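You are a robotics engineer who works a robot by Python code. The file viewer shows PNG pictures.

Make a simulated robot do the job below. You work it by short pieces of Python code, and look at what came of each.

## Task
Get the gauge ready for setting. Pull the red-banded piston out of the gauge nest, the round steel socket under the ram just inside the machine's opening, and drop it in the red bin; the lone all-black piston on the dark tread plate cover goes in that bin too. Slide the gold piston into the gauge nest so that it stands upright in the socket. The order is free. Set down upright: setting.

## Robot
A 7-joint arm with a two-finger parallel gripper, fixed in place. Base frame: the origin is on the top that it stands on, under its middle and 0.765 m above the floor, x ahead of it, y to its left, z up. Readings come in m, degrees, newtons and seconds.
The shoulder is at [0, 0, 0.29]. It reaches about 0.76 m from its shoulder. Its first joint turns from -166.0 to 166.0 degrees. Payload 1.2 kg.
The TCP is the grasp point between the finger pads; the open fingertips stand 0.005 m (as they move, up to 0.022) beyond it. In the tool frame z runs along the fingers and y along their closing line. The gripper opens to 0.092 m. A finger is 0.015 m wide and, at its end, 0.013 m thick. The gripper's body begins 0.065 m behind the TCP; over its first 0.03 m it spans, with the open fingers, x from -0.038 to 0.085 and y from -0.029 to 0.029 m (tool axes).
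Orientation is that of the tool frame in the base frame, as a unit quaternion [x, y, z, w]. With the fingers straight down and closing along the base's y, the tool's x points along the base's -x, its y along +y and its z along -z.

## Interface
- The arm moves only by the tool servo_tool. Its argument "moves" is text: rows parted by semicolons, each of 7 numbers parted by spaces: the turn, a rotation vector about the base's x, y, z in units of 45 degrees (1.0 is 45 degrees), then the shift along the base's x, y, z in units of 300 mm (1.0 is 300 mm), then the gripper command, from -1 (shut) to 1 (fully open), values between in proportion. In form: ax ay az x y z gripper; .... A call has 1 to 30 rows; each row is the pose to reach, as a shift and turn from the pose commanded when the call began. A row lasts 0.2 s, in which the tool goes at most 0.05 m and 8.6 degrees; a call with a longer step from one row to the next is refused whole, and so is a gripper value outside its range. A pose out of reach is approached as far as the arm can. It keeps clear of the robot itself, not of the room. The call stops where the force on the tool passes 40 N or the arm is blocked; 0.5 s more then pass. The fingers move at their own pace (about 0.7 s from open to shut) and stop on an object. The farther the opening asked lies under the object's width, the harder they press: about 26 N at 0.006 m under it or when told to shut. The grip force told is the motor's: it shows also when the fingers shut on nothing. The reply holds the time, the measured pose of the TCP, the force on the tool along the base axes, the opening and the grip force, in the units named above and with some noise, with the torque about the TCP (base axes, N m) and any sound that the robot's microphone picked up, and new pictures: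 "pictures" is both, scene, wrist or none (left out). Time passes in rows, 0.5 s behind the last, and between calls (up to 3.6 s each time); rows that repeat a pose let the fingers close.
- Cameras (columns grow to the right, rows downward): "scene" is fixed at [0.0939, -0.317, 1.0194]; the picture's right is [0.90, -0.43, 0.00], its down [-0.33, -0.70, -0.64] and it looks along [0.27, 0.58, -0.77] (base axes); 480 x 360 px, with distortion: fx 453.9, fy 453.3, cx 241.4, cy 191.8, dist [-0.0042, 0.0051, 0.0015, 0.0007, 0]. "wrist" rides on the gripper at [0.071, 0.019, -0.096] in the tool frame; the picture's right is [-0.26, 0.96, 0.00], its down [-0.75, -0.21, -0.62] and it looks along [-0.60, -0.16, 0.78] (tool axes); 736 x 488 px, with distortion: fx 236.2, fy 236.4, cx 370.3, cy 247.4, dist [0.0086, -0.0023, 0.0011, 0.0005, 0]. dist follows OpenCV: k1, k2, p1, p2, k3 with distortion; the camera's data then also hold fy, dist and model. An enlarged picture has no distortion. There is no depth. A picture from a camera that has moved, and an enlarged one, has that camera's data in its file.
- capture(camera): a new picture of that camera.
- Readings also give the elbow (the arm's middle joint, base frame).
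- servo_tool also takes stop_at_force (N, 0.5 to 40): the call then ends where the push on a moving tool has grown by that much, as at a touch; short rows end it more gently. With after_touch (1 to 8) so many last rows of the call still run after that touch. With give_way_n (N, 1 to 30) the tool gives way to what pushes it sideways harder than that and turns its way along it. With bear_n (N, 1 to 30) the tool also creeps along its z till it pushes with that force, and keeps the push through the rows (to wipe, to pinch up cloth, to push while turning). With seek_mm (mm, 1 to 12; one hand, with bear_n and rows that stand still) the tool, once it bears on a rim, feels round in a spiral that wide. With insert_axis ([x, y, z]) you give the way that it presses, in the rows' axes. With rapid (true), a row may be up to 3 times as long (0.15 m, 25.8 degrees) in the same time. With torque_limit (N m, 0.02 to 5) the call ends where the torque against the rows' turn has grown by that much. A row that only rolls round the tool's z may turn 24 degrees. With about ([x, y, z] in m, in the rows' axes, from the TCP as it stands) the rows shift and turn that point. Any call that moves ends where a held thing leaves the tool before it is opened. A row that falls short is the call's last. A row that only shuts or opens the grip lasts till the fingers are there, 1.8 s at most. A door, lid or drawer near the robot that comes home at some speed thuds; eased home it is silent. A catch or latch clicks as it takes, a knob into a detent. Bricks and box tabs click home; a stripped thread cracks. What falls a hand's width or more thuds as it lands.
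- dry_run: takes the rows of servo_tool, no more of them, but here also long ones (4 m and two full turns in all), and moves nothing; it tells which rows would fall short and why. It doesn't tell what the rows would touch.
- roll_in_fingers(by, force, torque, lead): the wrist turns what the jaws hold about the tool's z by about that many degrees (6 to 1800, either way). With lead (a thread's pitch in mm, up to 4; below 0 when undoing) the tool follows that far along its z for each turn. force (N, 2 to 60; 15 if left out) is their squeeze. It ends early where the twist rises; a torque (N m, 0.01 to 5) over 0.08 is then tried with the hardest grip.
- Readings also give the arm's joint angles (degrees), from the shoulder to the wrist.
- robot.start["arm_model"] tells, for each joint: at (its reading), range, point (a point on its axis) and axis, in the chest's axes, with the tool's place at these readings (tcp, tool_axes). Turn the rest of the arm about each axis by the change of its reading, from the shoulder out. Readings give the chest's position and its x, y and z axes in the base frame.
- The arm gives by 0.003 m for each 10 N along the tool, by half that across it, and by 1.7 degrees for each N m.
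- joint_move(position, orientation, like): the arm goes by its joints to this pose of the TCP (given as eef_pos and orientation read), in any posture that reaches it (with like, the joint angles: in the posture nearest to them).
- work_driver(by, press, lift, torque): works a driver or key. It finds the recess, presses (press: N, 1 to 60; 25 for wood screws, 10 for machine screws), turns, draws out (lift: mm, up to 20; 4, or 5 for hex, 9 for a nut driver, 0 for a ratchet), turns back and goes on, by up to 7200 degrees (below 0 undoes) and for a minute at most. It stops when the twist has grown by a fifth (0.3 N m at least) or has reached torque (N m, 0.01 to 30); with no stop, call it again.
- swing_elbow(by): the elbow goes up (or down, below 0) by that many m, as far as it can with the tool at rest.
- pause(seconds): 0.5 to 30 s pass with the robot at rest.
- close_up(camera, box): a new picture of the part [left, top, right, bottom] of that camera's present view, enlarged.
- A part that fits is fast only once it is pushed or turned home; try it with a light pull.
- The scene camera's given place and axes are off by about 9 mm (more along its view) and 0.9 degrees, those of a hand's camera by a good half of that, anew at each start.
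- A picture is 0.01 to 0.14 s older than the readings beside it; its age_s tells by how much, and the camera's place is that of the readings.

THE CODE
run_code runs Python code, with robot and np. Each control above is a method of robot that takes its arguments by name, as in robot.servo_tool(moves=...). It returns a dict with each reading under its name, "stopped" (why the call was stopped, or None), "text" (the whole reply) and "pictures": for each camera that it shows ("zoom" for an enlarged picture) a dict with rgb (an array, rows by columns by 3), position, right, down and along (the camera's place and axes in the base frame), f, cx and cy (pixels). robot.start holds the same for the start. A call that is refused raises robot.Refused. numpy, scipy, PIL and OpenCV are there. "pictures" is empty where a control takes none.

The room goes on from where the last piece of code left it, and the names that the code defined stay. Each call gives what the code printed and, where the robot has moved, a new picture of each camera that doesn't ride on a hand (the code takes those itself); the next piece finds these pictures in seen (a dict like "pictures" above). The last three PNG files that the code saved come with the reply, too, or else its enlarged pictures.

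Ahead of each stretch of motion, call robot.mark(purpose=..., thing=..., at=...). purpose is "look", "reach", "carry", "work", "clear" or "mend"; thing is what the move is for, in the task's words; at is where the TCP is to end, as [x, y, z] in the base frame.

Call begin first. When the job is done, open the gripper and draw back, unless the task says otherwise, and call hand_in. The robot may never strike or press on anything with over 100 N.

Request:
begin()

```text
The code runs in /workdir/runs/start0.
clock: 0.0
eef_pos: [0.3214, -0.0871, 0.44]
orientation: [0.0, 1.0, 0.0, 0.001]
contact_force: [0.4, -0.5, 1.1]
torque: [0.02, -0.04, -0.02]
opening: 0.0921
grasp_force: 0.0
joint angles: [18.3, 7.6, 2.9, 75.7, -2.8, 96.7, -12.6]
elbow: [0.0628, -0.0213, 0.5744]
chest position: [0.0008, 0.0003, 0.2906]
chest axes: [[1.0, -0.0002, 0.0], [0.0002, 1.0, 0.0], [0.0, 0.0, 1.0]]
at 0 s; pictures: scene
```

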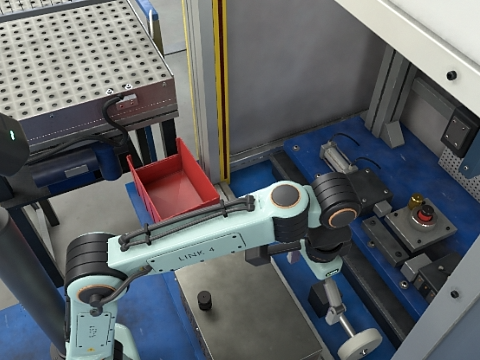

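```python
from PIL import Image
import json
print(robot.start.keys())
print(robot.start['arm_model'])
def save(p,name,scale=1):
    im=Image.fromarray(p['rgb'].astype(np.uint8))
    if scale!=1: im=im.resize((int(im.width*scale),int(im.height*scale)),Image.LANCZOS)
    im.save(name)
r=robot.capture(camera='wrist')
print(r['text'])
W0=r['pictures']['wrist']
print({k:v for k,v in W0.items() if k!='rgb'})
save(W0,'w0.png',1.5)
S0=robot.start['pictures']['scene']
print({k:v for k,v in S0.items() if k!='rgb'})
save(S0,'s0.png',2.5)
z=robot.close_up(camera='scene',box=[360,170,480,290])
Z1=z['pictures']['zoom']; print({k:v for k,v in Z1.items() if k!='rgb'}, Z1['rgb'].shape)
save(Z1,'z1.png')
```

```text
dict_keys(['stopped', 'text', 'clock', 'eef_pos', 'orientation', 'contact_force', 'torque', 'opening', 'grasp_force', 'joint angles', 'elbow', 'chest position', 'chest axes', 'pictures', 'arm_model'])
{'at': [18.26, 7.63, 2.92, 75.65, -2.8, 96.7, -12.57], 'range': [[-164.0, 164.0], [-84.0, 118.0], [-147.0, 147.0], [2.0, 147.0], [-84.0, 84.0], [-115.0, 115.0], [-172.0, 172.0]], 'point': [[0.0, 0.0, -0.1], [0.0, 0.0, 0.0], [0.011, -0.0036, 0.0863], [0.0653, -0.0199, 0.2835], [0.2686, -0.0762, 0.3386], [0.321, -0.0879, 0.3449], [0.321, -0.0878, 0.2749]], 'axis': [[0.0, 0.0, -1.0], [0.3134, 0.9496, 0.0], [0.1261, -0.0416, 0.9911], [0.265, 0.9642, 0.0068], [0.1147, -0.0246, -0.9931], [0.2179, 0.976, 0.001], [0.0009, 0.0009, -1.0]], 'slides': [False, False, False, False, False, False, False], 'tcp': [0.3211, -0.0877, 0.1489], 'tool_axes': [[-1.0, 0.0003, -0.0009], [0.0003, 1.0, 0.0009], [0.0009, 0.0009, -1.0]]}
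taken
{'position': array([ 0.2507, -0.0685,  0.5346]), 'right': array([0.2616, 0.9651, 0.0021]), 'down': array([ 0.7515, -0.2051,  0.6272]), 'along': array([ 0.6057, -0.1626, -0.779 ]), 'f': 236.2, 'cx': 370.3, 'cy': 247.4, 'fy': 236.4, 'dist': array([ 0.0086, -0.0023,  0.0011,  0.0005,  0.    ]), 'model': 'radial', 'age_s': 0.084}
{'position': array([ 0.0939, -0.317 ,  1.0194]), 'right': array([ 0.9042, -0.4272,  0.    ]), 'down': array([-0.3288, -0.696 , -0.6383]), 'along': array([ 0.2727,  0.5772, -0.7698]), 'f': 453.9, 'cx': 241.4, 'cy': 191.8, 'fy': 453.3, 'dist': array([-0.0042,  0.0051,  0.0015,  0.0007,  0.    ]), 'model': 'radial', 'age_s': 0.102}
{'position': array([ 0.0939, -0.317 ,  1.0194]), 'right': array([ 0.9042, -0.4272,  0.    ]), 'down': array([-0.3288, -0.696 , -0.6383]), 'along': array([ 0.2727,  0.5772, -0.7698]), 'f': 1352.6, 'cx': -292.2, 'cy': 65.6, 'age_s': 0.102} (358, 480, 3)
at 0 s; pictures: w0.png, s0.png, z1.png
```

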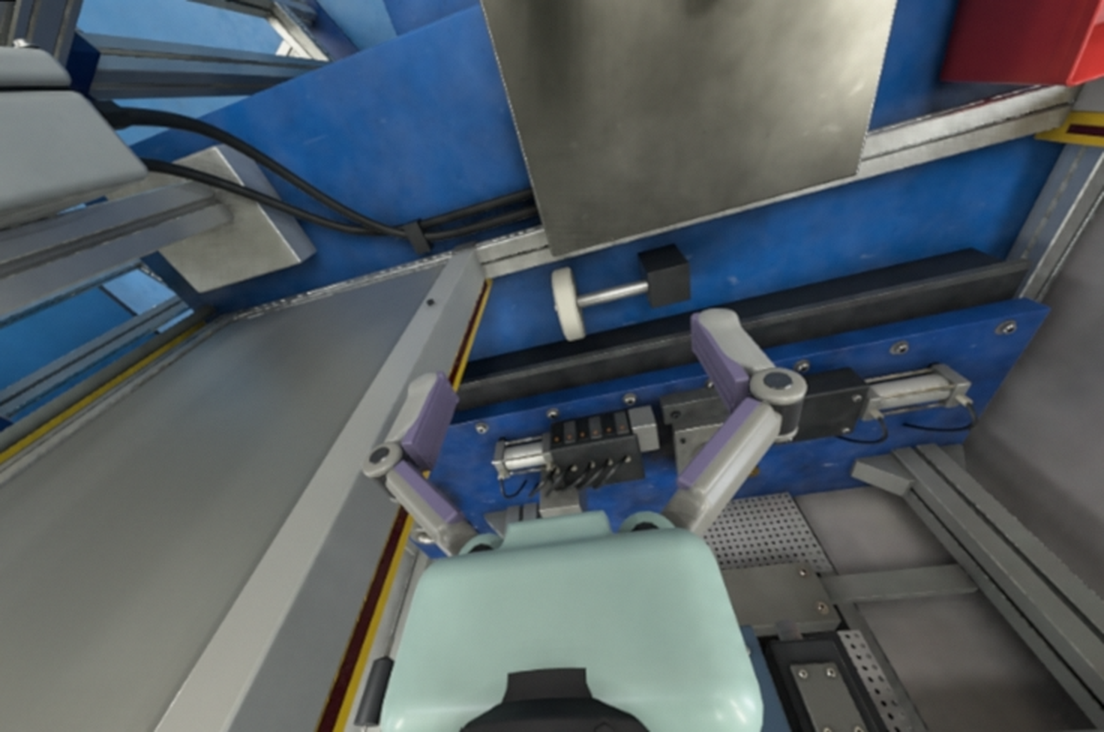

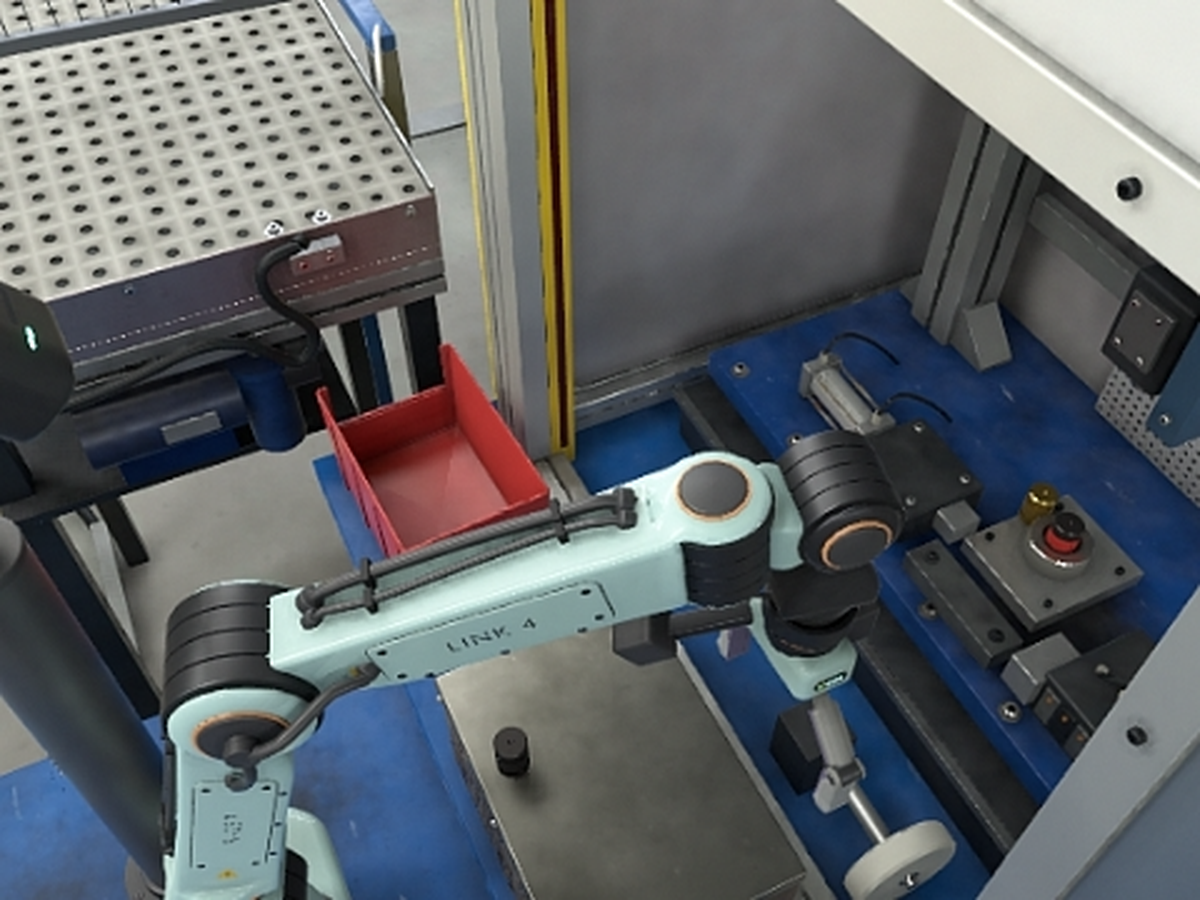

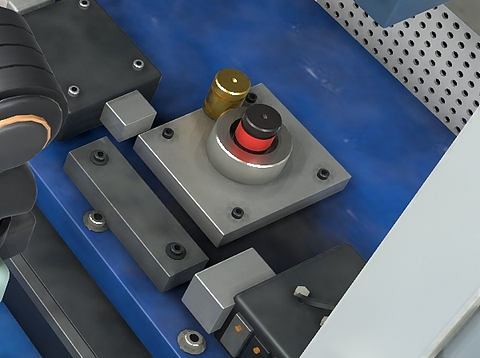

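```python
z=robot.close_up(camera='scene',box=[395,185,455,245]); Z2=z['pictures']['zoom']; save(Z2,'z2.png',2.5); print(Z2['rgb'].shape,Z2['f'],Z2['cx'],Z2['cy'])
z=robot.close_up(camera='scene',box=[175,275,235,325]); Z3=z['pictures']['zoom']; save(Z3,'z3.png',2); print(Z3['rgb'].shape,Z3['f'],Z3['cx'],Z3['cy'])
z=robot.close_up(camera='wrist',box=[400,230,600,380]); Z4=z['pictures']['zoom']; save(Z4,'z4.png',1.5); print(Z4['rgb'].shape,Z4['f'],Z4['cx'],Z4['cy'])
```

```text
(358, 480, 3) 2705.4 -853.9 41.3
(358, 480, 3) 3249.2 500.5 -595.8
(486, 736, 3) 769.1 -51.5 56.9
at 0 s; pictures: z2.png, z3.png, z4.png
```

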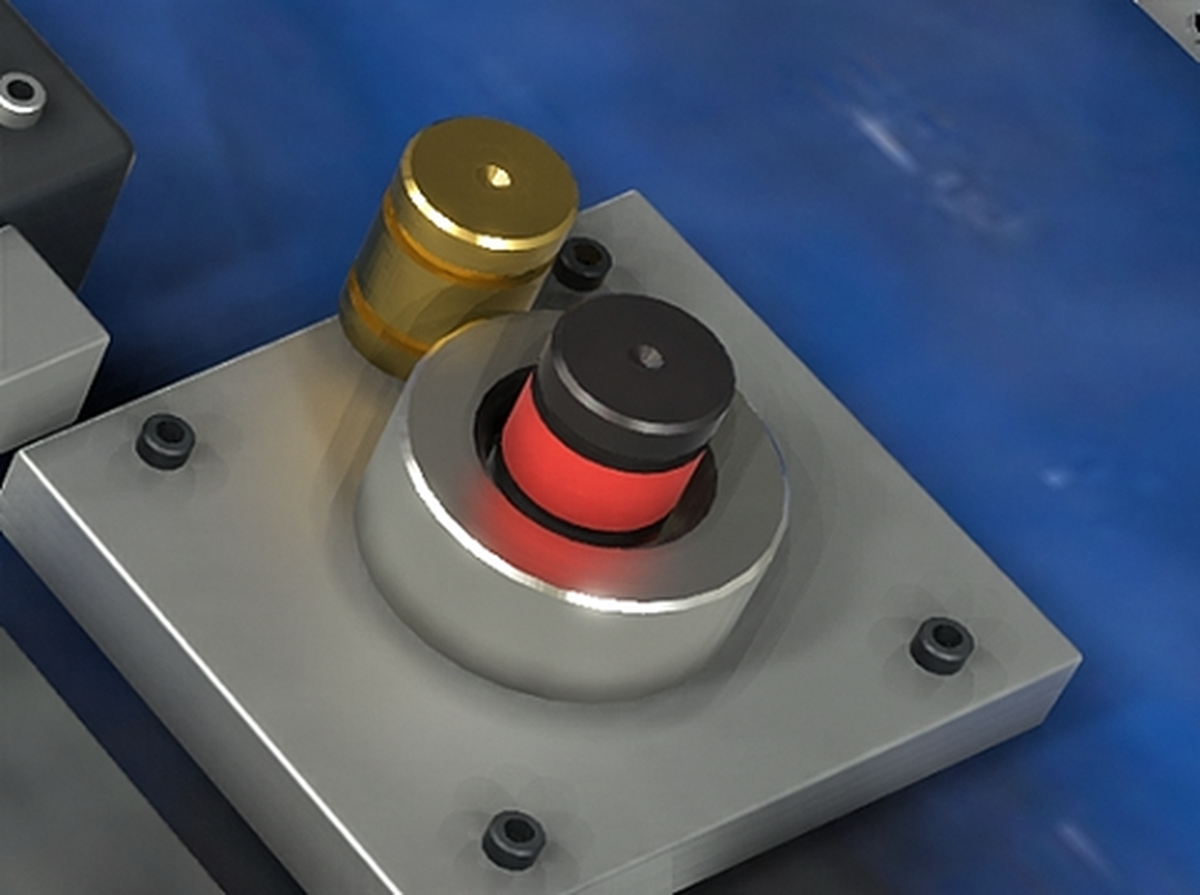

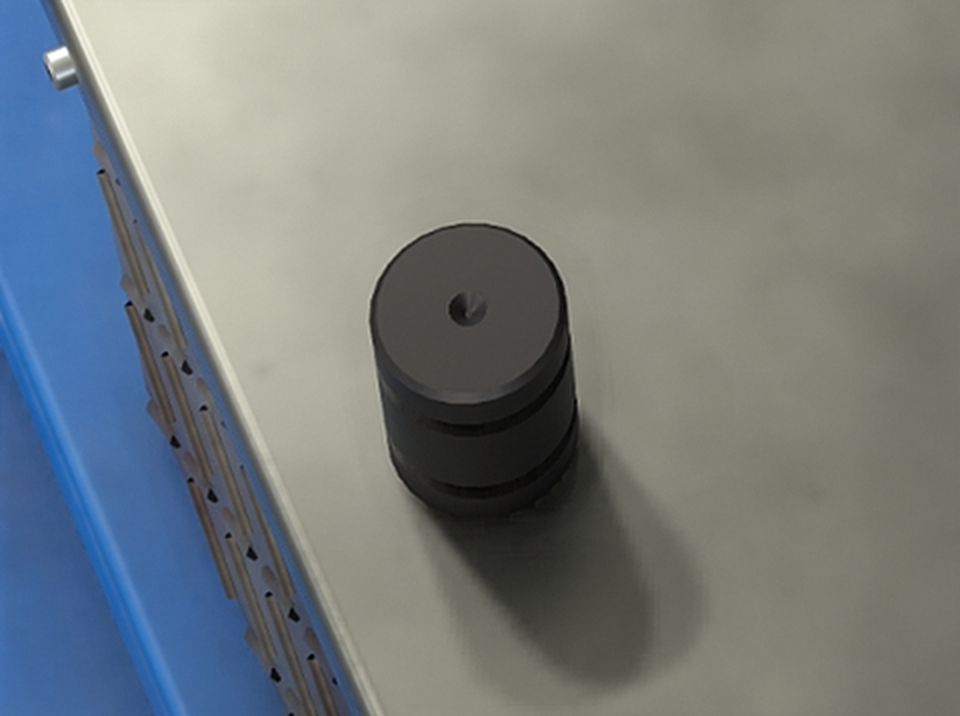

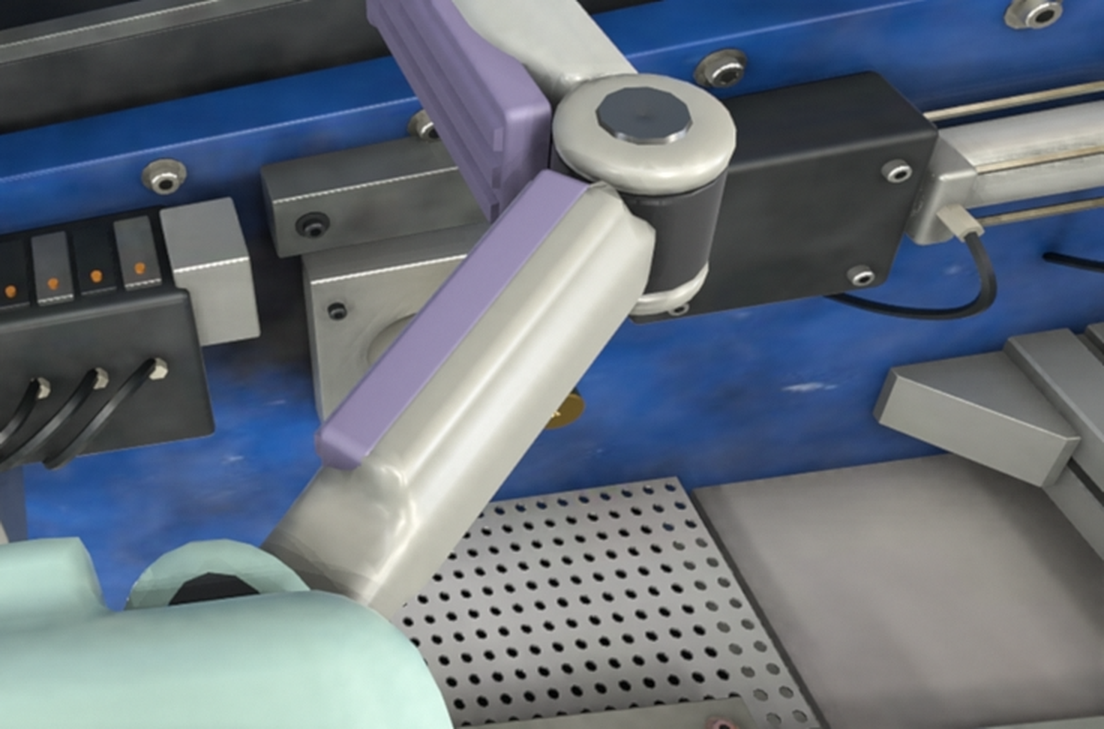

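```python
import cv2
from scipy.spatial.transform import Rotation as Rot
np.set_printoptions(precision=4,suppress=True)
def ray(P,u,v,s=1):
    u=(u+0.5)/s-0.5; v=(v+0.5)/s-0.5
    f=P['f']; fy=P.get('fy',f)
    if 'dist' in P and P['dist'] is not None:
        K=np.array([[f,0,P['cx']],[0,fy,P['cy']],[0,0,1]])
        x,y=cv2.undistortPoints(np.array([[[u,v]]],float),K,np.array(P['dist'],float))[0,0]
    else:
        x=(u-P['cx'])/f; y=(v-P['cy'])/fy
    d=x*np.array(P['right'])+y*np.array(P['down'])+np.array(P['along'])
    return np.array(P['position'],float), d/np.linalg.norm(d)
def proj(P,X,s=1):
    d=np.array(X)-P['position']; x=d@P['right']; y=d@P['down']; z=d@P['along']
    f=P['f']; fy=P.get('fy',f)
    if 'dist' in P:
        K=np.array([[f,0,P['cx']],[0,fy,P['cy']],[0,0,1]])
        uv=cv2.projectPoints(np.array([[x,y,z]]),np.zeros(3),np.zeros(3),K,np.array(P['dist'],float))[0][0,0]
    else: uv=np.array([P['cx']+f*x/z,P['cy']+fy*y/z])
    return (uv+0.5)*s-0.5
def tri(*rays):
    A=np.zeros((3,3));b=np.zeros(3)
    for o,d in rays:
        M=np.eye(3)-np.outer(d,d);A+=M;b+=M@o
    X=np.linalg.solve(A,b)
    return X,[round(float(np.linalg.norm(np.cross(X-o,d))),4) for o,d in rays]
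def onz(r,z):
    o,d=r; return o+d*(z-o[2])/d[2]
print('gold top',tri(ray(Z2,498,176,2.5),ray(Z4,553,412,1.5)))
print('plate screw',tri(ray(Z2,514,828,2.5),ray(Z4,337,311,1.5)))
print('block screw',tri(ray(Z1,175,248),ray(Z4,314,224,1.5)))
print('bolt',tri(ray(Z1,191,339),ray(Z4,166,178,1.5)))
print('cover corner +x -y',tri(ray(S0,806,872,2.5),ray(W0,553,255,1.5)))
print('wheel',tri(ray(S0,900,860,2.5),ray(W0,568,303,1.5)))
print('bin corner top',tri(ray(S0,549,497,2.5),ray(W0,1068,82,1.5)))
```

```text
gold top (array([0.708 , 0.0797, 0.2502]), [0.0027, 0.0027])
plate screw (array([0.6567, 0.0013, 0.2209]), [0.0012, 0.0012])
block screw (array([ 0.5937, -0.0069,  0.2277]), [0.0006, 0.0006])
bolt (array([ 0.574 , -0.0588,  0.2064]), [0.0017, 0.0017])
cover corner +x -y (array([ 0.3615, -0.1027,  0.211 ]), [0.0062, 0.0062])
wheel (array([ 0.4515, -0.1082,  0.1438]), [0.0031, 0.0031])
bin corner top (array([0.3488, 0.331 , 0.1625]), [0.0084, 0.0084])
at 0 s; pictures: none, as the robot has not moved
```

```python
z=robot.close_up(camera='scene',box=[380,60,480,210]); Z5=z['pictures']['zoom']; save(Z5,'z5.png',2.5); print(Z5['rgb'].shape,Z5['f'],Z5['cx'],Z5['cy'])
z=robot.close_up(camera='wrist',box=[440,350,640,488]); Z6=z['pictures']['zoom']; save(Z6,'z6.png',1.5); print(Z6['rgb'].shape,Z6['f'],Z6['cx'],Z6['cy'])
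z=robot.close_up(camera='scene',box=[110,125,250,235]); Z7=z['pictures']['zoom']; save(Z7,'z7.png',2); print(Z7['rgb'].shape,Z7['f'],Z7['cx'],Z7['cy'])
```

```text
(358, 480, 3) 1081.2 -140.2 315.1
(486, 736, 3) 840.3 -229.4 -360.0
(358, 480, 3) 1475.0 439.8 217.9
at 0 s; pictures: z5.png, z6.png, z7.png
```

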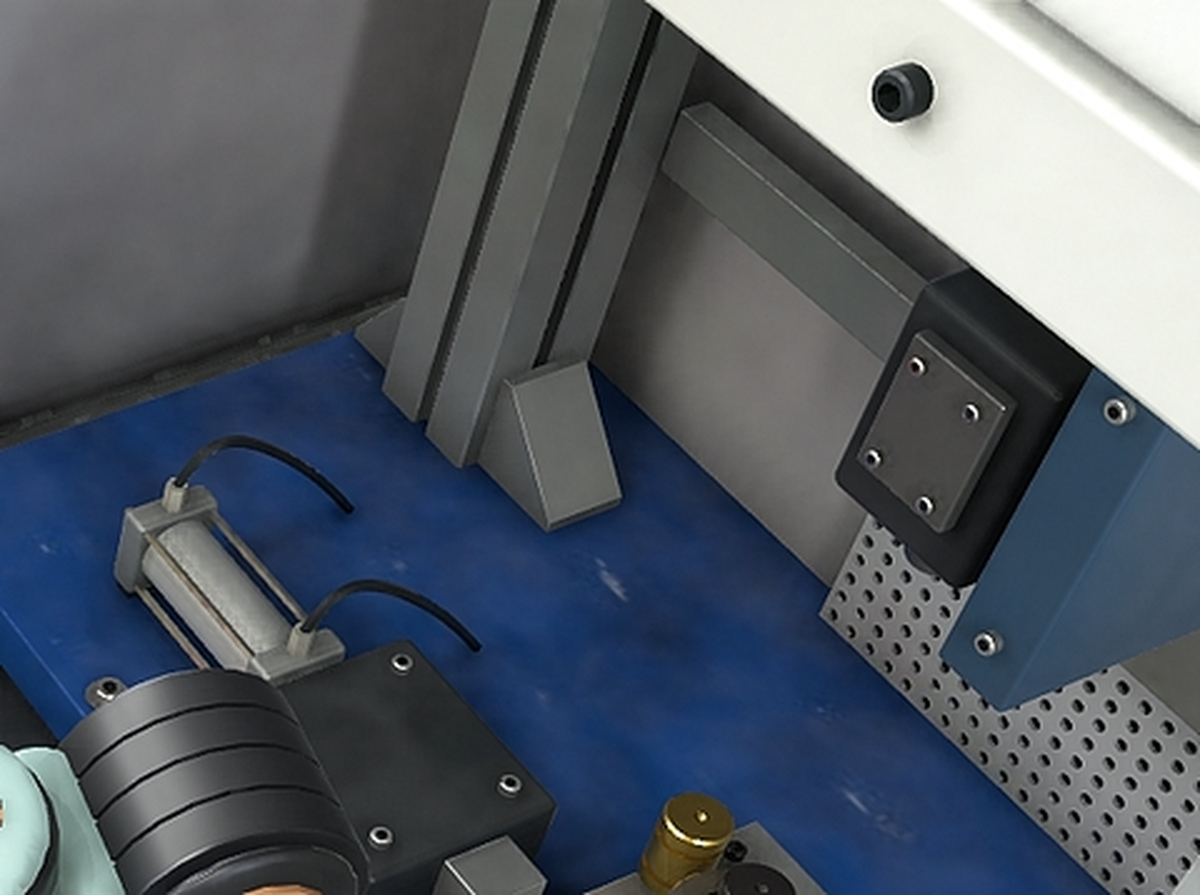

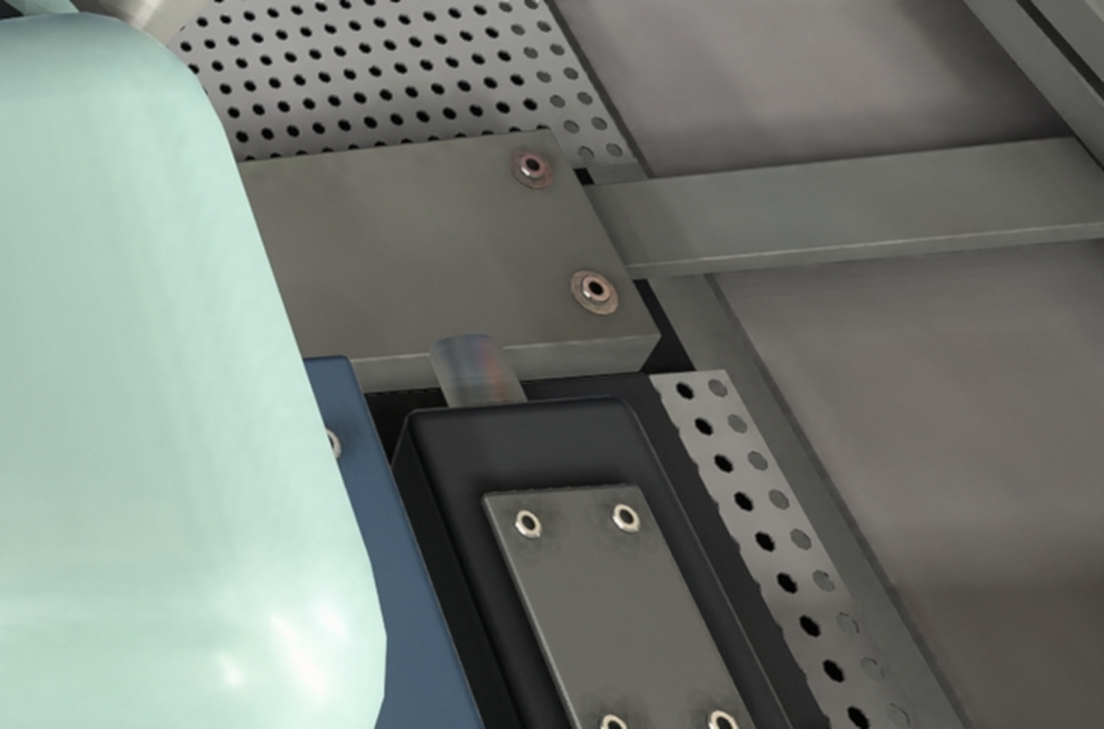

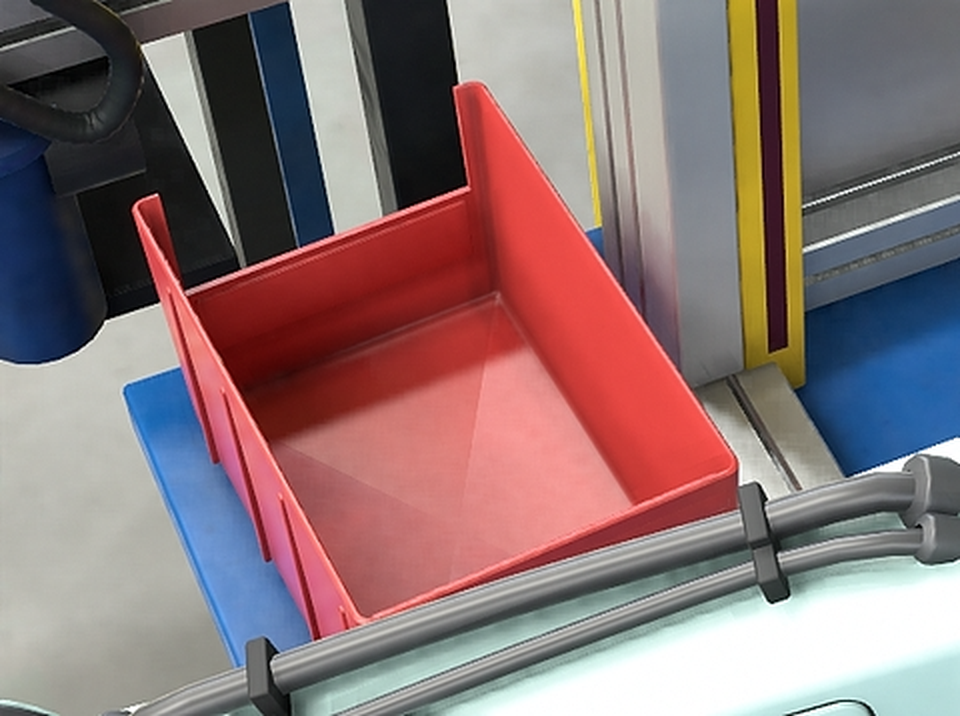

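```python
z=robot.close_up(camera='scene',box=[160,230,400,360]); Z8=z['pictures']['zoom']; save(Z8,'z8.png',2.5); print(Z8['rgb'].shape,Z8['f'],Z8['cx'],Z8['cy'])
z=robot.close_up(camera='wrist',box=[540,0,736,140]); Z9=z['pictures']['zoom']; save(Z9,'z9.png',1.5); print(Z9['rgb'].shape,Z9['f'],Z9['cx'],Z9['cy'])
z=robot.close_up(camera='wrist',box=[290,100,490,240]); Z10=z['pictures']['zoom']; save(Z10,'z10.png',1.5); print(Z10['rgb'].shape,Z10['f'],Z10['cx'],Z10['cy'])
```

```text
(358, 480, 3) 908.1 162.7 -27.4
(486, 736, 3) 815.0 -552.0 854.9
(486, 736, 3) 822.2 299.7 511.9
at 0 s; pictures: z8.png, z9.png, z10.png
```

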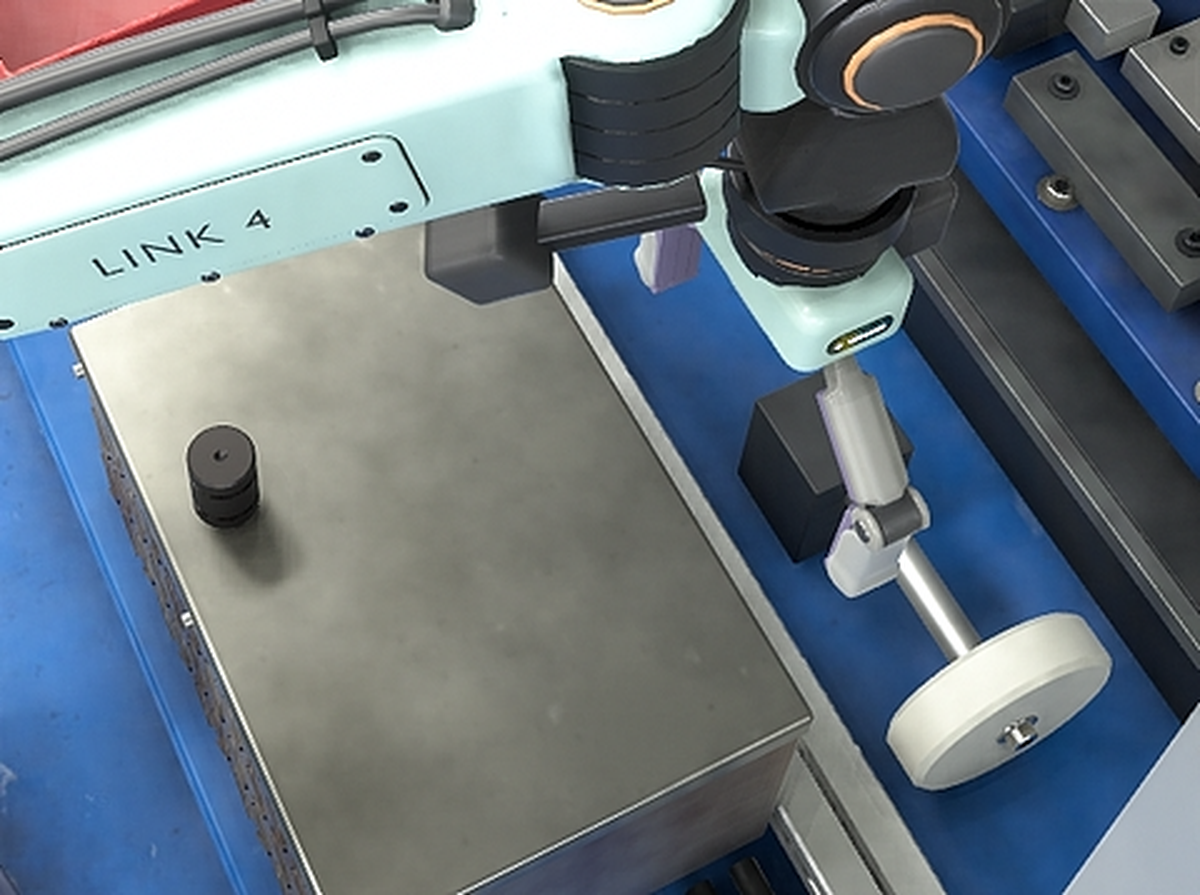

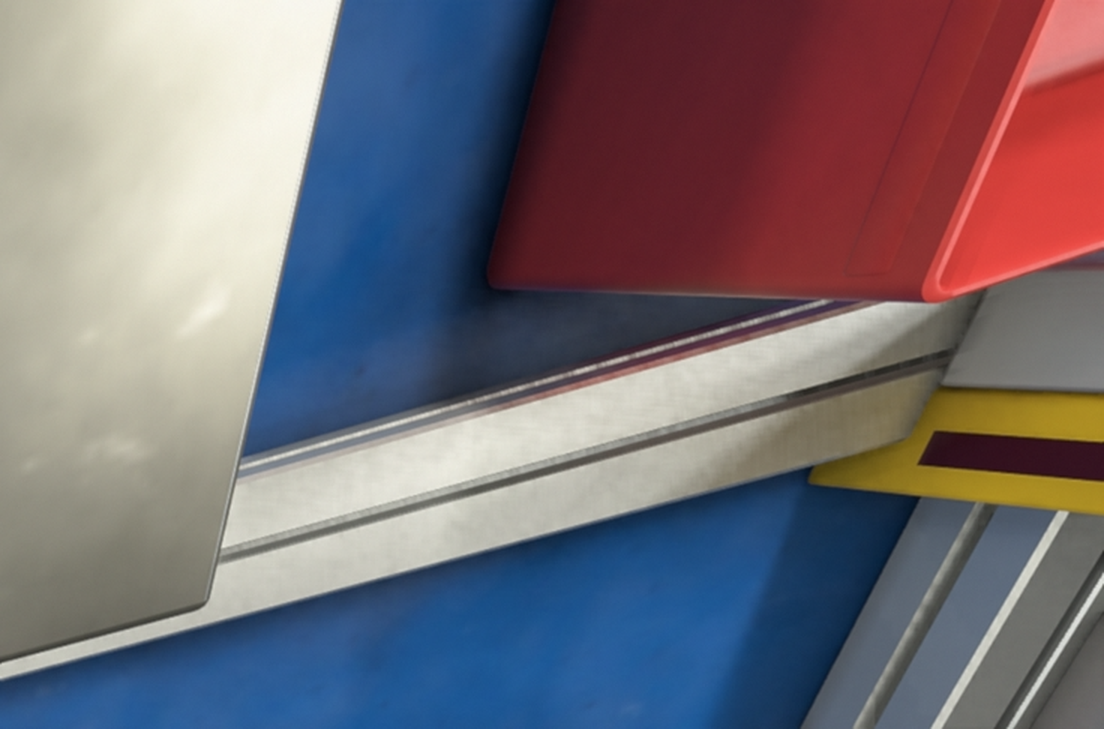

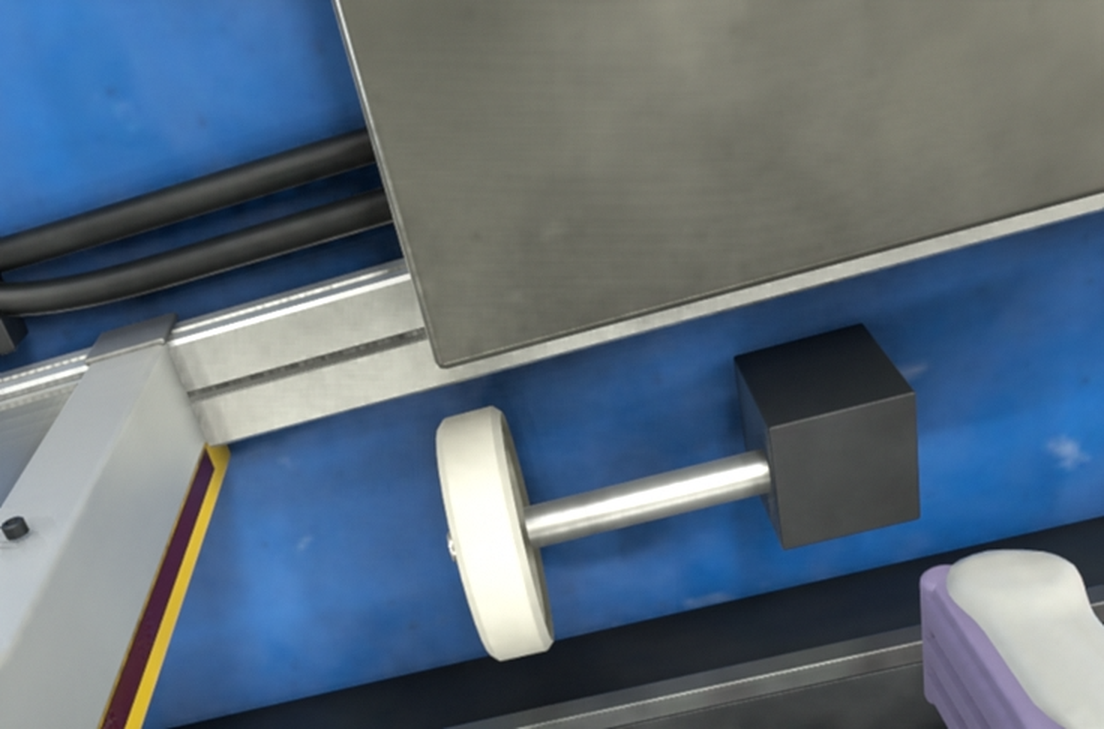

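```python
pairs={
'ram plate LL(-y)':(ray(Z5,925,505,2.5),ray(Z6,527,523,1.5)),
'ram plate LR(+y)':(ray(Z5,873,458,2.5),ray(Z6,626,517,1.5)),
'ram plate UL':(ray(Z5,971,412,2.5),ray(Z6,613,726,1.5)),
'ram plate UR':(ray(Z5,917,366,2.5),ray(Z6,721,722,1.5)),
'blue corner':(ray(Z5,941,655,2.5),ray(Z6,347,357,1.5)),
'cover corner':(ray(Z8,810,718,2.5),ray(Z10,441,365,1.5)),
'blk corner a':(ray(Z8,755,402,2.5),ray(Z10,914,393,1.5)),
'blk corner b':(ray(Z8,818,494,2.5),ray(Z10,769,428,1.5)),
'wheel nut':(ray(Z8,1022,737,2.5),ray(Z10,450,547,1.5)),
'bin corner':(ray(Z7,735,468,2),ray(Z9,932,295,1.5)),
'plate screw':(ray(Z2,514,828,2.5),ray(Z4,337,311,1.5)),
'block screw':(ray(Z1,175,248),ray(Z4,314,224,1.5)),
'bolt':(ray(Z1,191,339),ray(Z4,166,178,1.5)),
'blackbox screw1':(ray(Z5,402,662,2.5),ray(Z4,861,276,1.5)),
'gusset corner':(ray(Z5,548,528,2.5),ray(Z4,892,371,1.5)),
'yellow':(ray(Z7,803,388,2),ray(Z9,810,484,1.5)),
'perf corner':(ray(Z5,821,614,2.5),ray(Z4,677,478,1.5)),
}
for k,v in pairs.items(): print(k,*tri(*v))
for zz in (0.20,0.22,0.24,0.26,0.28): 
    p=onz(ray(Z3,467,308,2),zz); d=(p-Z3['position'])@Z3['along']
    print(zz,p,'dia',198/2/Z3['f']*d)
for zz in (0.16,0.18): print([onz(ray(Z7,*uv,2),zz) for uv in [(735,468),(360,622),(140,203),(475,87)]])
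```

```text
ram plate LL(-y) [0.6743 0.0341 0.4621] [0.0041, 0.0041]
ram plate LR(+y) [0.6744 0.0559 0.4621] [0.0043, 0.0043]
ram plate UL [0.6768 0.0353 0.4961] [0.0046, 0.0046]
ram plate UR [0.6768 0.0568 0.4961] [0.0048, 0.0048]
blue corner [0.6705 0.0063 0.4275] [0.003, 0.003]
cover corner [ 0.3618 -0.1028  0.2099] [0.0067, 0.0067]
blk corner a [0.4056 0.0164 0.2103] [0.0046, 0.0046]
blk corner b [ 0.4203 -0.0171  0.1784] [0.0049, 0.0049]
wheel nut [ 0.4531 -0.1254  0.1407] [0.0054, 0.0054]
bin corner [0.3538 0.3446 0.1518] [0.0085, 0.0085]
plate screw [0.6567 0.0013 0.2209] [0.0012, 0.0012]
block screw [ 0.5937 -0.0069  0.2277] [0.0006, 0.0006]
bolt [ 0.574  -0.0588  0.2064] [0.0017, 0.0017]
blackbox screw1 [0.6602 0.1925 0.2428] [0.0051, 0.0051]
gusset corner [0.7898 0.2553 0.2041] [0.0052, 0.0052]
yellow [0.4291 0.4466 0.0517] [0.0107, 0.0107]
perf corner [0.8631 0.1706 0.2009] [0.0029, 0.0029]
0.2 [0.2033 0.0867 0.2   ] dia 0.027227676484739404
0.22 [0.2007 0.0768 0.22  ] dia 0.026563100539297876
0.24 [0.198 0.067 0.24 ] dia 0.025898524593856345
0.26 [0.1953 0.0571 0.26  ] dia 0.025233948648414817
0.28 [0.1927 0.0473 0.28  ] dia 0.024569372702973293
[array([0.3425, 0.3367, 0.16  ]), array([0.1921, 0.3288, 0.16  ]), array([0.1797, 0.5664, 0.16  ]), array([0.326 , 0.5722, 0.16  ])]
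[array([0.3367, 0.3215, 0.18  ]), array([0.1899, 0.3138, 0.18  ]), array([0.1778, 0.5459, 0.18  ]), array([0.3206, 0.5515, 0.18  ])]
at 0 s; pictures: none, as the robot has not moved
```

```python
from scipy.optimize import least_squares
OBS=[]  # (name, camtype, P, u, v, s, sigma_px_in_shown)
def add(name,cam,P,u,v,s=1,sig=None):
    o,d=ray(P,u,v,s)
    B=np.array([P['right'],P['down'],P['along']],float).T
    U,_,Vt=np.linalg.svd(B); B=U@Vt
    if sig is None: sig=0.0008 if cam=='s' else 0.0015
    OBS.append(dict(name=name,cam=cam,o=o,B=B,d=B.T@d,sig=sig))
raw={
'ramLL':((Z5,925,505,2.5),(Z6,527,523,1.5)),
'ramLR':((Z5,873,458,2.5),(Z6,626,517,1.5)),
'ramUL':((Z5,971,412,2.5),(Z6,613,726,1.5)),
'ramUR':((Z5,917,366,2.5),(Z6,721,722,1.5)),
'bluecorner':((Z5,941,655,2.5),(Z6,347,357,1.5)),
'coverA':((Z8,810,718,2.5),(Z10,441,365,1.5)),
'blkb':((Z8,818,494,2.5),(Z10,769,428,1.5)),
'nut':((Z8,1022,737,2.5),(Z10,450,547,1.5)),
'binA':((Z7,735,468,2),(Z9,932,295,1.5)),
'ps_nr':((Z2,514,828,2.5),(Z4,337,311,1.5)),
'bs_r':((Z1,175,248,1),(Z4,314,224,1.5)),
'bolt':((Z1,191,339,1),(Z4,166,178,1.5)),
'bbs1':((Z5,402,662,2.5),(Z4,861,276,1.5)),
'perf':((Z5,821,614,2.5),(Z4,677,478,1.5)),
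'gold':((Z2,498,176,2.5),(Z4,553,412,1.5)),
}
for k,(a,b) in raw.items(): add(k,'s',*a); add(k,'w',*b)
CAL={'s':np.zeros(6),'w':np.zeros(6)}
def corr(ob,c):
    return ob['o']+ob['B']@c[:3], ob['B']@Rot.from_rotvec(c[3:]).apply(ob['d'])
def BA(verbose=True,extra=None):
    names=sorted({o['name'] for o in OBS if sum(q['name']==o['name'] for q in OBS)>1})
    X0=[tri(*[corr(o,CAL[o['cam']]) for o in OBS if o['name']==n])[0] for n in names]
    use=[o for o in OBS if o['name'] in names]
    idx={n:i for i,n in enumerate(names)}
    def res(p):
        c={'s':p[:6],'w':p[6:12]}; X=p[12:].reshape(-1,3); out=[]
        Rm={k:Rot.from_rotvec(c[k][3:]).as_matrix() for k in c}
        for ob in use:
            o=ob['o']+ob['B']@c[ob['cam']][:3]; d=ob['B']@Rm[ob['cam']]@ob['d']
            v=X[idx[ob['name']]]-o; out+=list((v/np.linalg.norm(v)-d)/ob['sig'])
        out+=list(p[:3]/np.array([.005,.005,.008]))+list(p[3:6]/0.009)+list(p[6:9]/np.array([.003,.003,.004]))+list(p[9:12]/0.005)
        if extra: out+=extra({n:X[i] for n,i in idx.items()})
        return np.array(out)
    s=least_squares(res,np.r_[CAL['s'],CAL['w'],np.ravel(X0)],loss='soft_l1',f_scale=2)
    CAL['s']=s.x[:6];CAL['w']=s.x[6:12]
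    X={n:s.x[12:].reshape(-1,3)[i] for n,i in idx.items()}
    cov=np.linalg.inv(s.jac.T@s.jac); sd=np.sqrt(np.diag(cov))[12:].reshape(-1,3)
    if verbose:
        print('s',CAL['s'][:3],np.degrees(CAL['s'][3:]),'w',CAL['w'][:3],np.degrees(CAL['w'][3:]))
        r=s.fun[:3*len(use)].reshape(-1,3)
        for n in names: print(n,X[n],sd[idx[n]],[round(float(np.linalg.norm(r[j])),1) for j,o in enumerate(use) if o['name']==n])
    return X
def cP(P,cam):
    c=CAL[cam]; B=np.array([P['right'],P['down'],P['along']],float).T
    U,_,Vt=np.linalg.svd(B); B=U@Vt
    Q=dict(P); Q['position']=np.array(P['position'])+B@c[:3]; B2=B@Rot.from_rotvec(c[3:]).as_matrix()
    Q['right'],Q['down'],Q['along']=B2.T
    return Q
X=BA()
for zz in (0.22,0.24,0.26): print(onz(ray(cP(Z3,'s'),467,308,2),zz))
for xx in (0.34,0.38,0.42):
    o,d=ray(cP(S0,'s'),1000,130,2.5); print('header',o+d*(xx-o[0])/d[0])
AM=robot.start['arm_model']
q0=np.array(AM['at']); PT=np.array(AM['point'])+[0,0,0.2906]; AX=np.array(AM['axis']); AX/=np.linalg.norm(AX,axis=1)[:,None]
T0=np.array(AM['tcp'])+[0,0,0.2906]; R0=np.array(AM['tool_axes']).T; RG=np.array(AM['range'])
def FK(q):
    R=np.eye(3);t=np.zeros(3);pts=[]
    for i in range(7):
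        pts.append(R@PT[i]+t)
        Ri=Rot.from_rotvec(AX[i]*np.radians(q[i]-q0[i])).as_matrix()
        t=R@(PT[i]-Ri@PT[i])+t; R=R@Ri
    return R@T0+t,R@R0,np.array(pts)
def IK(p,R,qs,w=1e-4):
    def res(q):
        t,Rr,_=FK(q); return np.r_[(t-p)*10,Rot.from_matrix(Rr@R.T).as_rotvec()*2,(q-qs)*w]
    s=least_squares(res,np.clip(qs,RG[:,0]+.1,RG[:,1]-.1),bounds=(RG[:,0],RG[:,1]))
    return s.x,np.linalg.norm(s.fun[:3])/10,np.degrees(np.linalg.norm(s.fun[3:6])/2)
def Rtop(psi,th):
    # camera on top/far side; tool z has azimuth psi, tilt th from straight down
    ps,t=np.radians([psi,th]); h=np.array([np.cos(ps),np.sin(ps),0]); up=np.array([0,0,1.])
    z=h*np.sin(t)-up*np.cos(t); x=h*np.cos(t)+up*np.sin(t)
    return np.array([x,np.cross(z,x),z]).T
for psi in (-20,0,10,20):
  for sg in (1,-1):
    q,e,er=IK(np.array([0.695,0.04,0.25]),Rtop(psi,68),np.array([0,65,0,55,0,0,165.*sg]))
    print(psi,sg,q.round(0),round(e,4),round(er,2),FK(q)[2][3])
```

```text
s [ 0.0059  0.0017 -0.0013] [ 0.1809  0.5094 -0.0284] w [ 0.0009 -0.0012 -0.0023] [-0.0064 -0.0941 -0.0682]
bbs1 [0.6988 0.2133 0.213 ] [0.0098 0.0069 0.0089] [0.1, 0.1]
binA [0.3515 0.3157 0.1816] [0.0053 0.0106 0.0112] [0.4, 0.4]
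blkb [ 0.4517 -0.0051  0.1207] [0.0067 0.0042 0.0121] [0.1, 0.1]
bluecorner [0.6944 0.009  0.42  ] [0.0086 0.004  0.0053] [0.5, 0.5]
bolt [ 0.607  -0.0558  0.1733] [0.0081 0.0039 0.0091] [0.1, 0.1]
bs_r [0.6306 0.0007 0.1933] [0.0085 0.0042 0.0088] [0.6, 0.6]
coverA [ 0.3748 -0.1039  0.1881] [0.0049 0.0035 0.0091] [0.4, 0.3]
gold [0.7472 0.0912 0.2236] [0.0103 0.0053 0.0086] [0.2, 0.2]
nut [ 0.4724 -0.1275  0.1124] [0.0063 0.0038 0.0102] [0.4, 0.3]
perf [0.9104 0.1867 0.1726] [0.0142 0.0073 0.0104] [0.8, 0.9]
ps_nr [0.6949 0.0085 0.1899] [0.0095 0.0044 0.009 ] [0.6, 0.6]
ramLL [0.6966 0.0373 0.4568] [0.0086 0.0041 0.005 ] [0.0, 0.0]
ramLR [0.6967 0.0599 0.4568] [0.0086 0.0043 0.005 ] [0.2, 0.2]
ramUL [0.6972 0.0379 0.4929] [0.0085 0.0041 0.0046] [0.4, 0.4]
ramUR [0.6972 0.0601 0.4929] [0.0086 0.0043 0.0047] [0.2, 0.2]
[0.2135 0.0719 0.22  ]
[0.2107 0.0621 0.24  ]
[0.2078 0.0522 0.26  ]
header [ 0.34   -0.0999  0.8231]
header [ 0.38   -0.0633  0.7906]
header [ 0.42   -0.0266  0.7581]
-20 1 [ -7.  68.  25.  40.  41.  -5. 172.] 0.0 0.0 [0.2753 0.0446 0.3758]
-20 -1 [ -16.   65.   -7.   45.   28.    8. -164.] 0.0 0.0 [0.2661 0.0741 0.384 ]
0 1 [  1.  58.  14.  59.  10.  -6. 172.] 0.0 0.0 [0.2623 0.0014 0.418 ]
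0 -1 [  -8.   58.   -8.   60.    1.   -5. -172.] 0.0 0.0 [0.2593 0.0343 0.4196]
10 1 [  3.  58.   6.  59.  -7.  -4. 171.] 0.0 0.0 [ 0.2622 -0.0093  0.4178]
10 -1 [  -7.   59.  -18.   58.  -16.   -7. -172.] 0.0 0.0 [0.2626 0.0251 0.4148]
20 1 [  7.  61.   7.  53. -20.   2. 165.] 0.0 0.0 [ 0.2673 -0.0305  0.4031]
20 -1 [  -4.   63.  -24.   50.  -32.   -7. -172.] 0.0 0.0 [0.2715 0.0078 0.3967]
at 0 s; pictures: none, as the robot has not moved
```

```python
z=robot.close_up(camera='scene',box=[305,285,365,330]); Z11=z['pictures']['zoom']; save(Z11,'z11.png',2)
z=robot.close_up(camera='wrist',box=[220,235,340,345]); Z12=z['pictures']['zoom']; save(Z12,'z12.png',1.5)
```

```text
at 0 s; pictures: z11.png, z12.png
```

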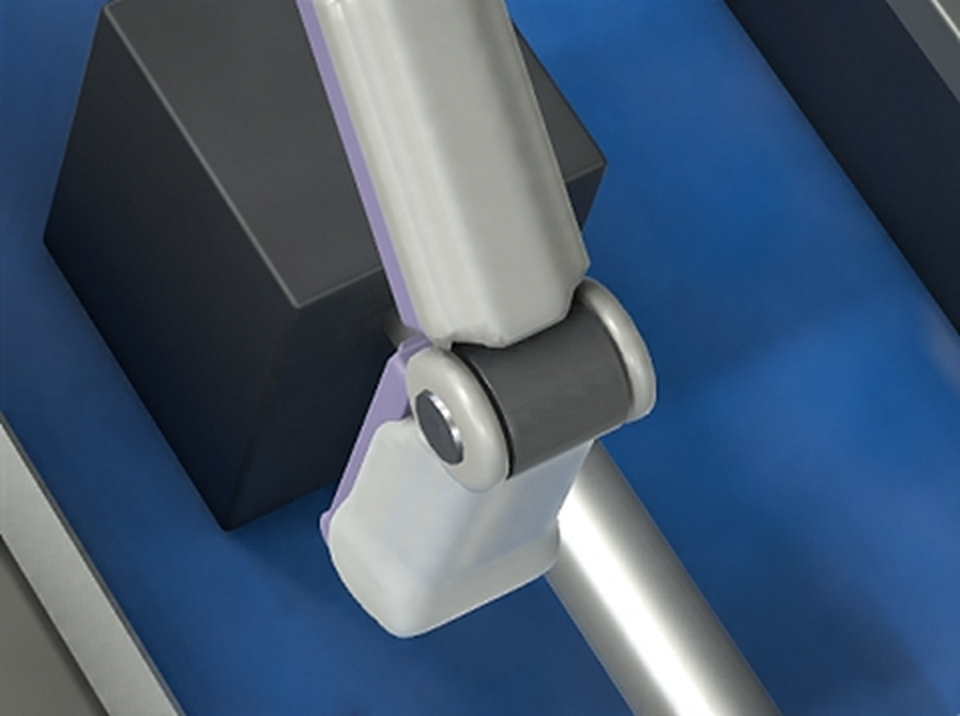

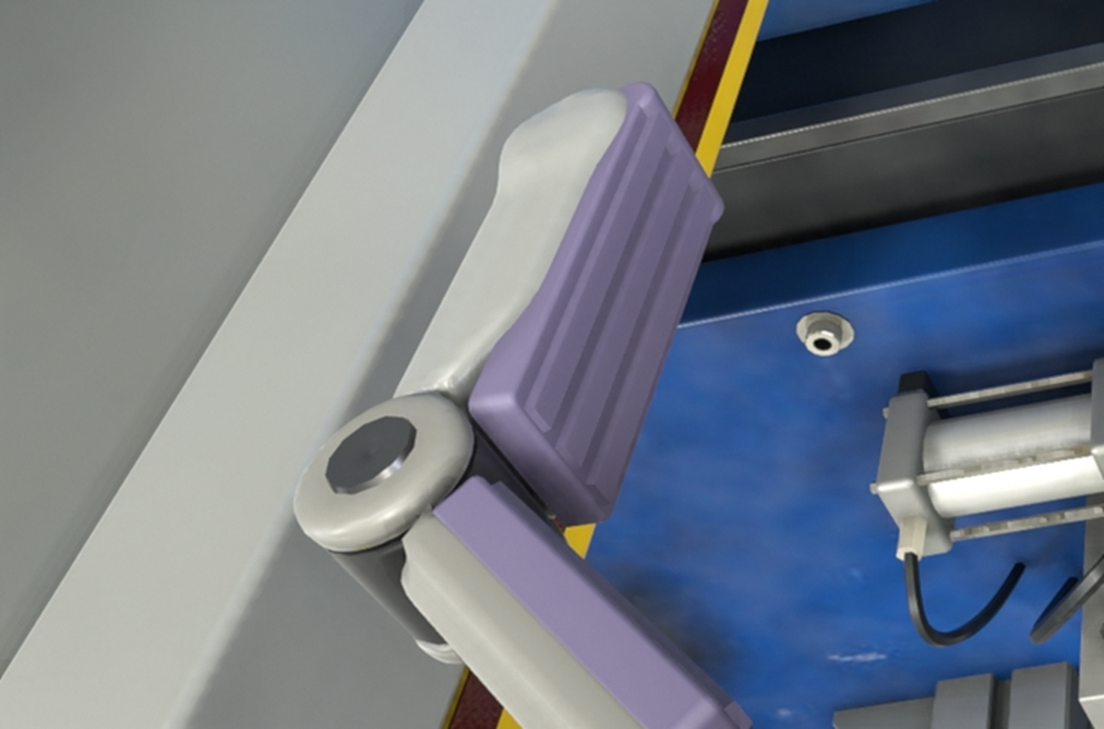

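```python
add('hinge','s',Z11,436,428,2); add('hinge','w',Z12,370,454,1.5,0.004)
X=BA()
for zz in (0.21,0.22,0.24,0.26): print(onz(ray(cP(Z3,'s'),467,308,2),zz))
def Rdown(yaw):  # yaw 0: camera toward -x ; positive = ccw about base z
    return Rot.from_euler('z',yaw,degrees=True).as_matrix()@np.diag([-1.,1,-1])
for yaw in (0,-30,-60,-90,60,90):
  for zz in (0.32,0.21):
    q,e,er=IK(np.array([0.21,0.07,zz]),Rdown(yaw),np.array([-18,0,0,120,0,60,18.-yaw]))
    print(yaw,zz,q.round(0),round(e,4),round(er,2),FK(q)[2][3])
```

```text
s [ 0.0053  0.0023 -0.0014] [ 0.2033  0.5503 -0.0593] w [ 0.001  -0.001  -0.0023] [ 0.0235 -0.1065 -0.0845]
bbs1 [0.6996 0.2138 0.2122] [0.0095 0.0067 0.0086] [0.1, 0.1]
binA [0.3513 0.3149 0.1822] [0.0053 0.0102 0.0109] [0.4, 0.4]
blkb [ 0.4522 -0.005   0.1196] [0.0065 0.0042 0.0115] [0.1, 0.1]
bluecorner [0.6948 0.0091 0.4198] [0.0085 0.004  0.0052] [0.5, 0.5]
bolt [ 0.6075 -0.0557  0.1726] [0.0079 0.0039 0.0088] [0.2, 0.1]
bs_r [0.6312 0.0009 0.1926] [0.0082 0.0042 0.0086] [0.6, 0.5]
coverA [ 0.3751 -0.1039  0.1875] [0.0048 0.0035 0.0088] [0.5, 0.4]
gold [0.748  0.0915 0.2228] [0.0099 0.0052 0.0082] [0.2, 0.2]
hinge [ 0.3193 -0.1416  0.4677] [0.0037 0.0031 0.0043] [0.1, 0.1]
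nut [ 0.4727 -0.1276  0.1117] [0.0061 0.0038 0.0099] [0.4, 0.3]
perf [0.9122 0.1874 0.1714] [0.013  0.0068 0.0095] [0.7, 0.9]
ps_nr [0.6956 0.0086 0.1892] [0.0092 0.0044 0.0086] [0.6, 0.6]
ramLL [0.6969 0.0374 0.4566] [0.0085 0.0041 0.0049] [0.0, 0.0]
ramLR [0.697  0.0601 0.4565] [0.0085 0.0043 0.0049] [0.2, 0.2]
ramUL [0.6975 0.038  0.4927] [0.0085 0.0041 0.0046] [0.4, 0.4]
ramUR [0.6975 0.0602 0.4926] [0.0085 0.0043 0.0046] [0.2, 0.2]
[0.2149 0.0765 0.21  ]
[0.2135 0.0716 0.22  ]
[0.2106 0.0618 0.24  ]
[0.2077 0.0519 0.26  ]
0 0.32 [-18. -14.   0. 124.  -0.  70.  18.] 0.0 0.0 [-0.0407 -0.0133  0.579 ]
0 0.21 [-18.  -3.   0. 140.  -0.  43.  18.] 0.0 0.0 [0.0136 0.0046 0.5818]
-30 0.32 [-18. -14.   0. 124.  -0.  70.  48.] 0.0 0.0 [-0.0407 -0.0133  0.579 ]
-30 0.21 [-18.  -3.   0. 140.  -0.  43.  48.] 0.0 0.0 [0.0136 0.0046 0.5818]
-60 0.32 [-18. -14.   0. 124.  -0.  70.  78.] 0.0 0.0 [-0.0407 -0.0133  0.579 ]
-60 0.21 [-18.  -3.   0. 140.  -0.  43.  78.] 0.0 0.0 [0.0136 0.0046 0.5818]
-90 0.32 [-18. -14.   0. 124.  -0.  70. 108.] 0.0 0.0 [-0.0407 -0.0133  0.579 ]
-90 0.21 [-18.  -3.   0. 140.  -0.  43. 108.] 0.0 0.0 [0.0136 0.0046 0.5818]
60 0.32 [-18. -14.   0. 124.  -0.  70. -42.] 0.0 0.0 [-0.0407 -0.0133  0.579 ]
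60 0.21 [-18.  -3.   0. 140.  -0.  43. -42.] 0.0 0.0 [0.0136 0.0046 0.5818]
90 0.32 [-18. -14.   0. 124.  -0.  70. -72.] 0.0 0.0 [-0.0407 -0.0133  0.579 ]
90 0.21 [-18.  -3.   0. 140.  -0.  43. -72.] 0.0 0.0 [0.0136 0.0046 0.5818]
at 0 s; pictures: none, as the robot has not moved
```

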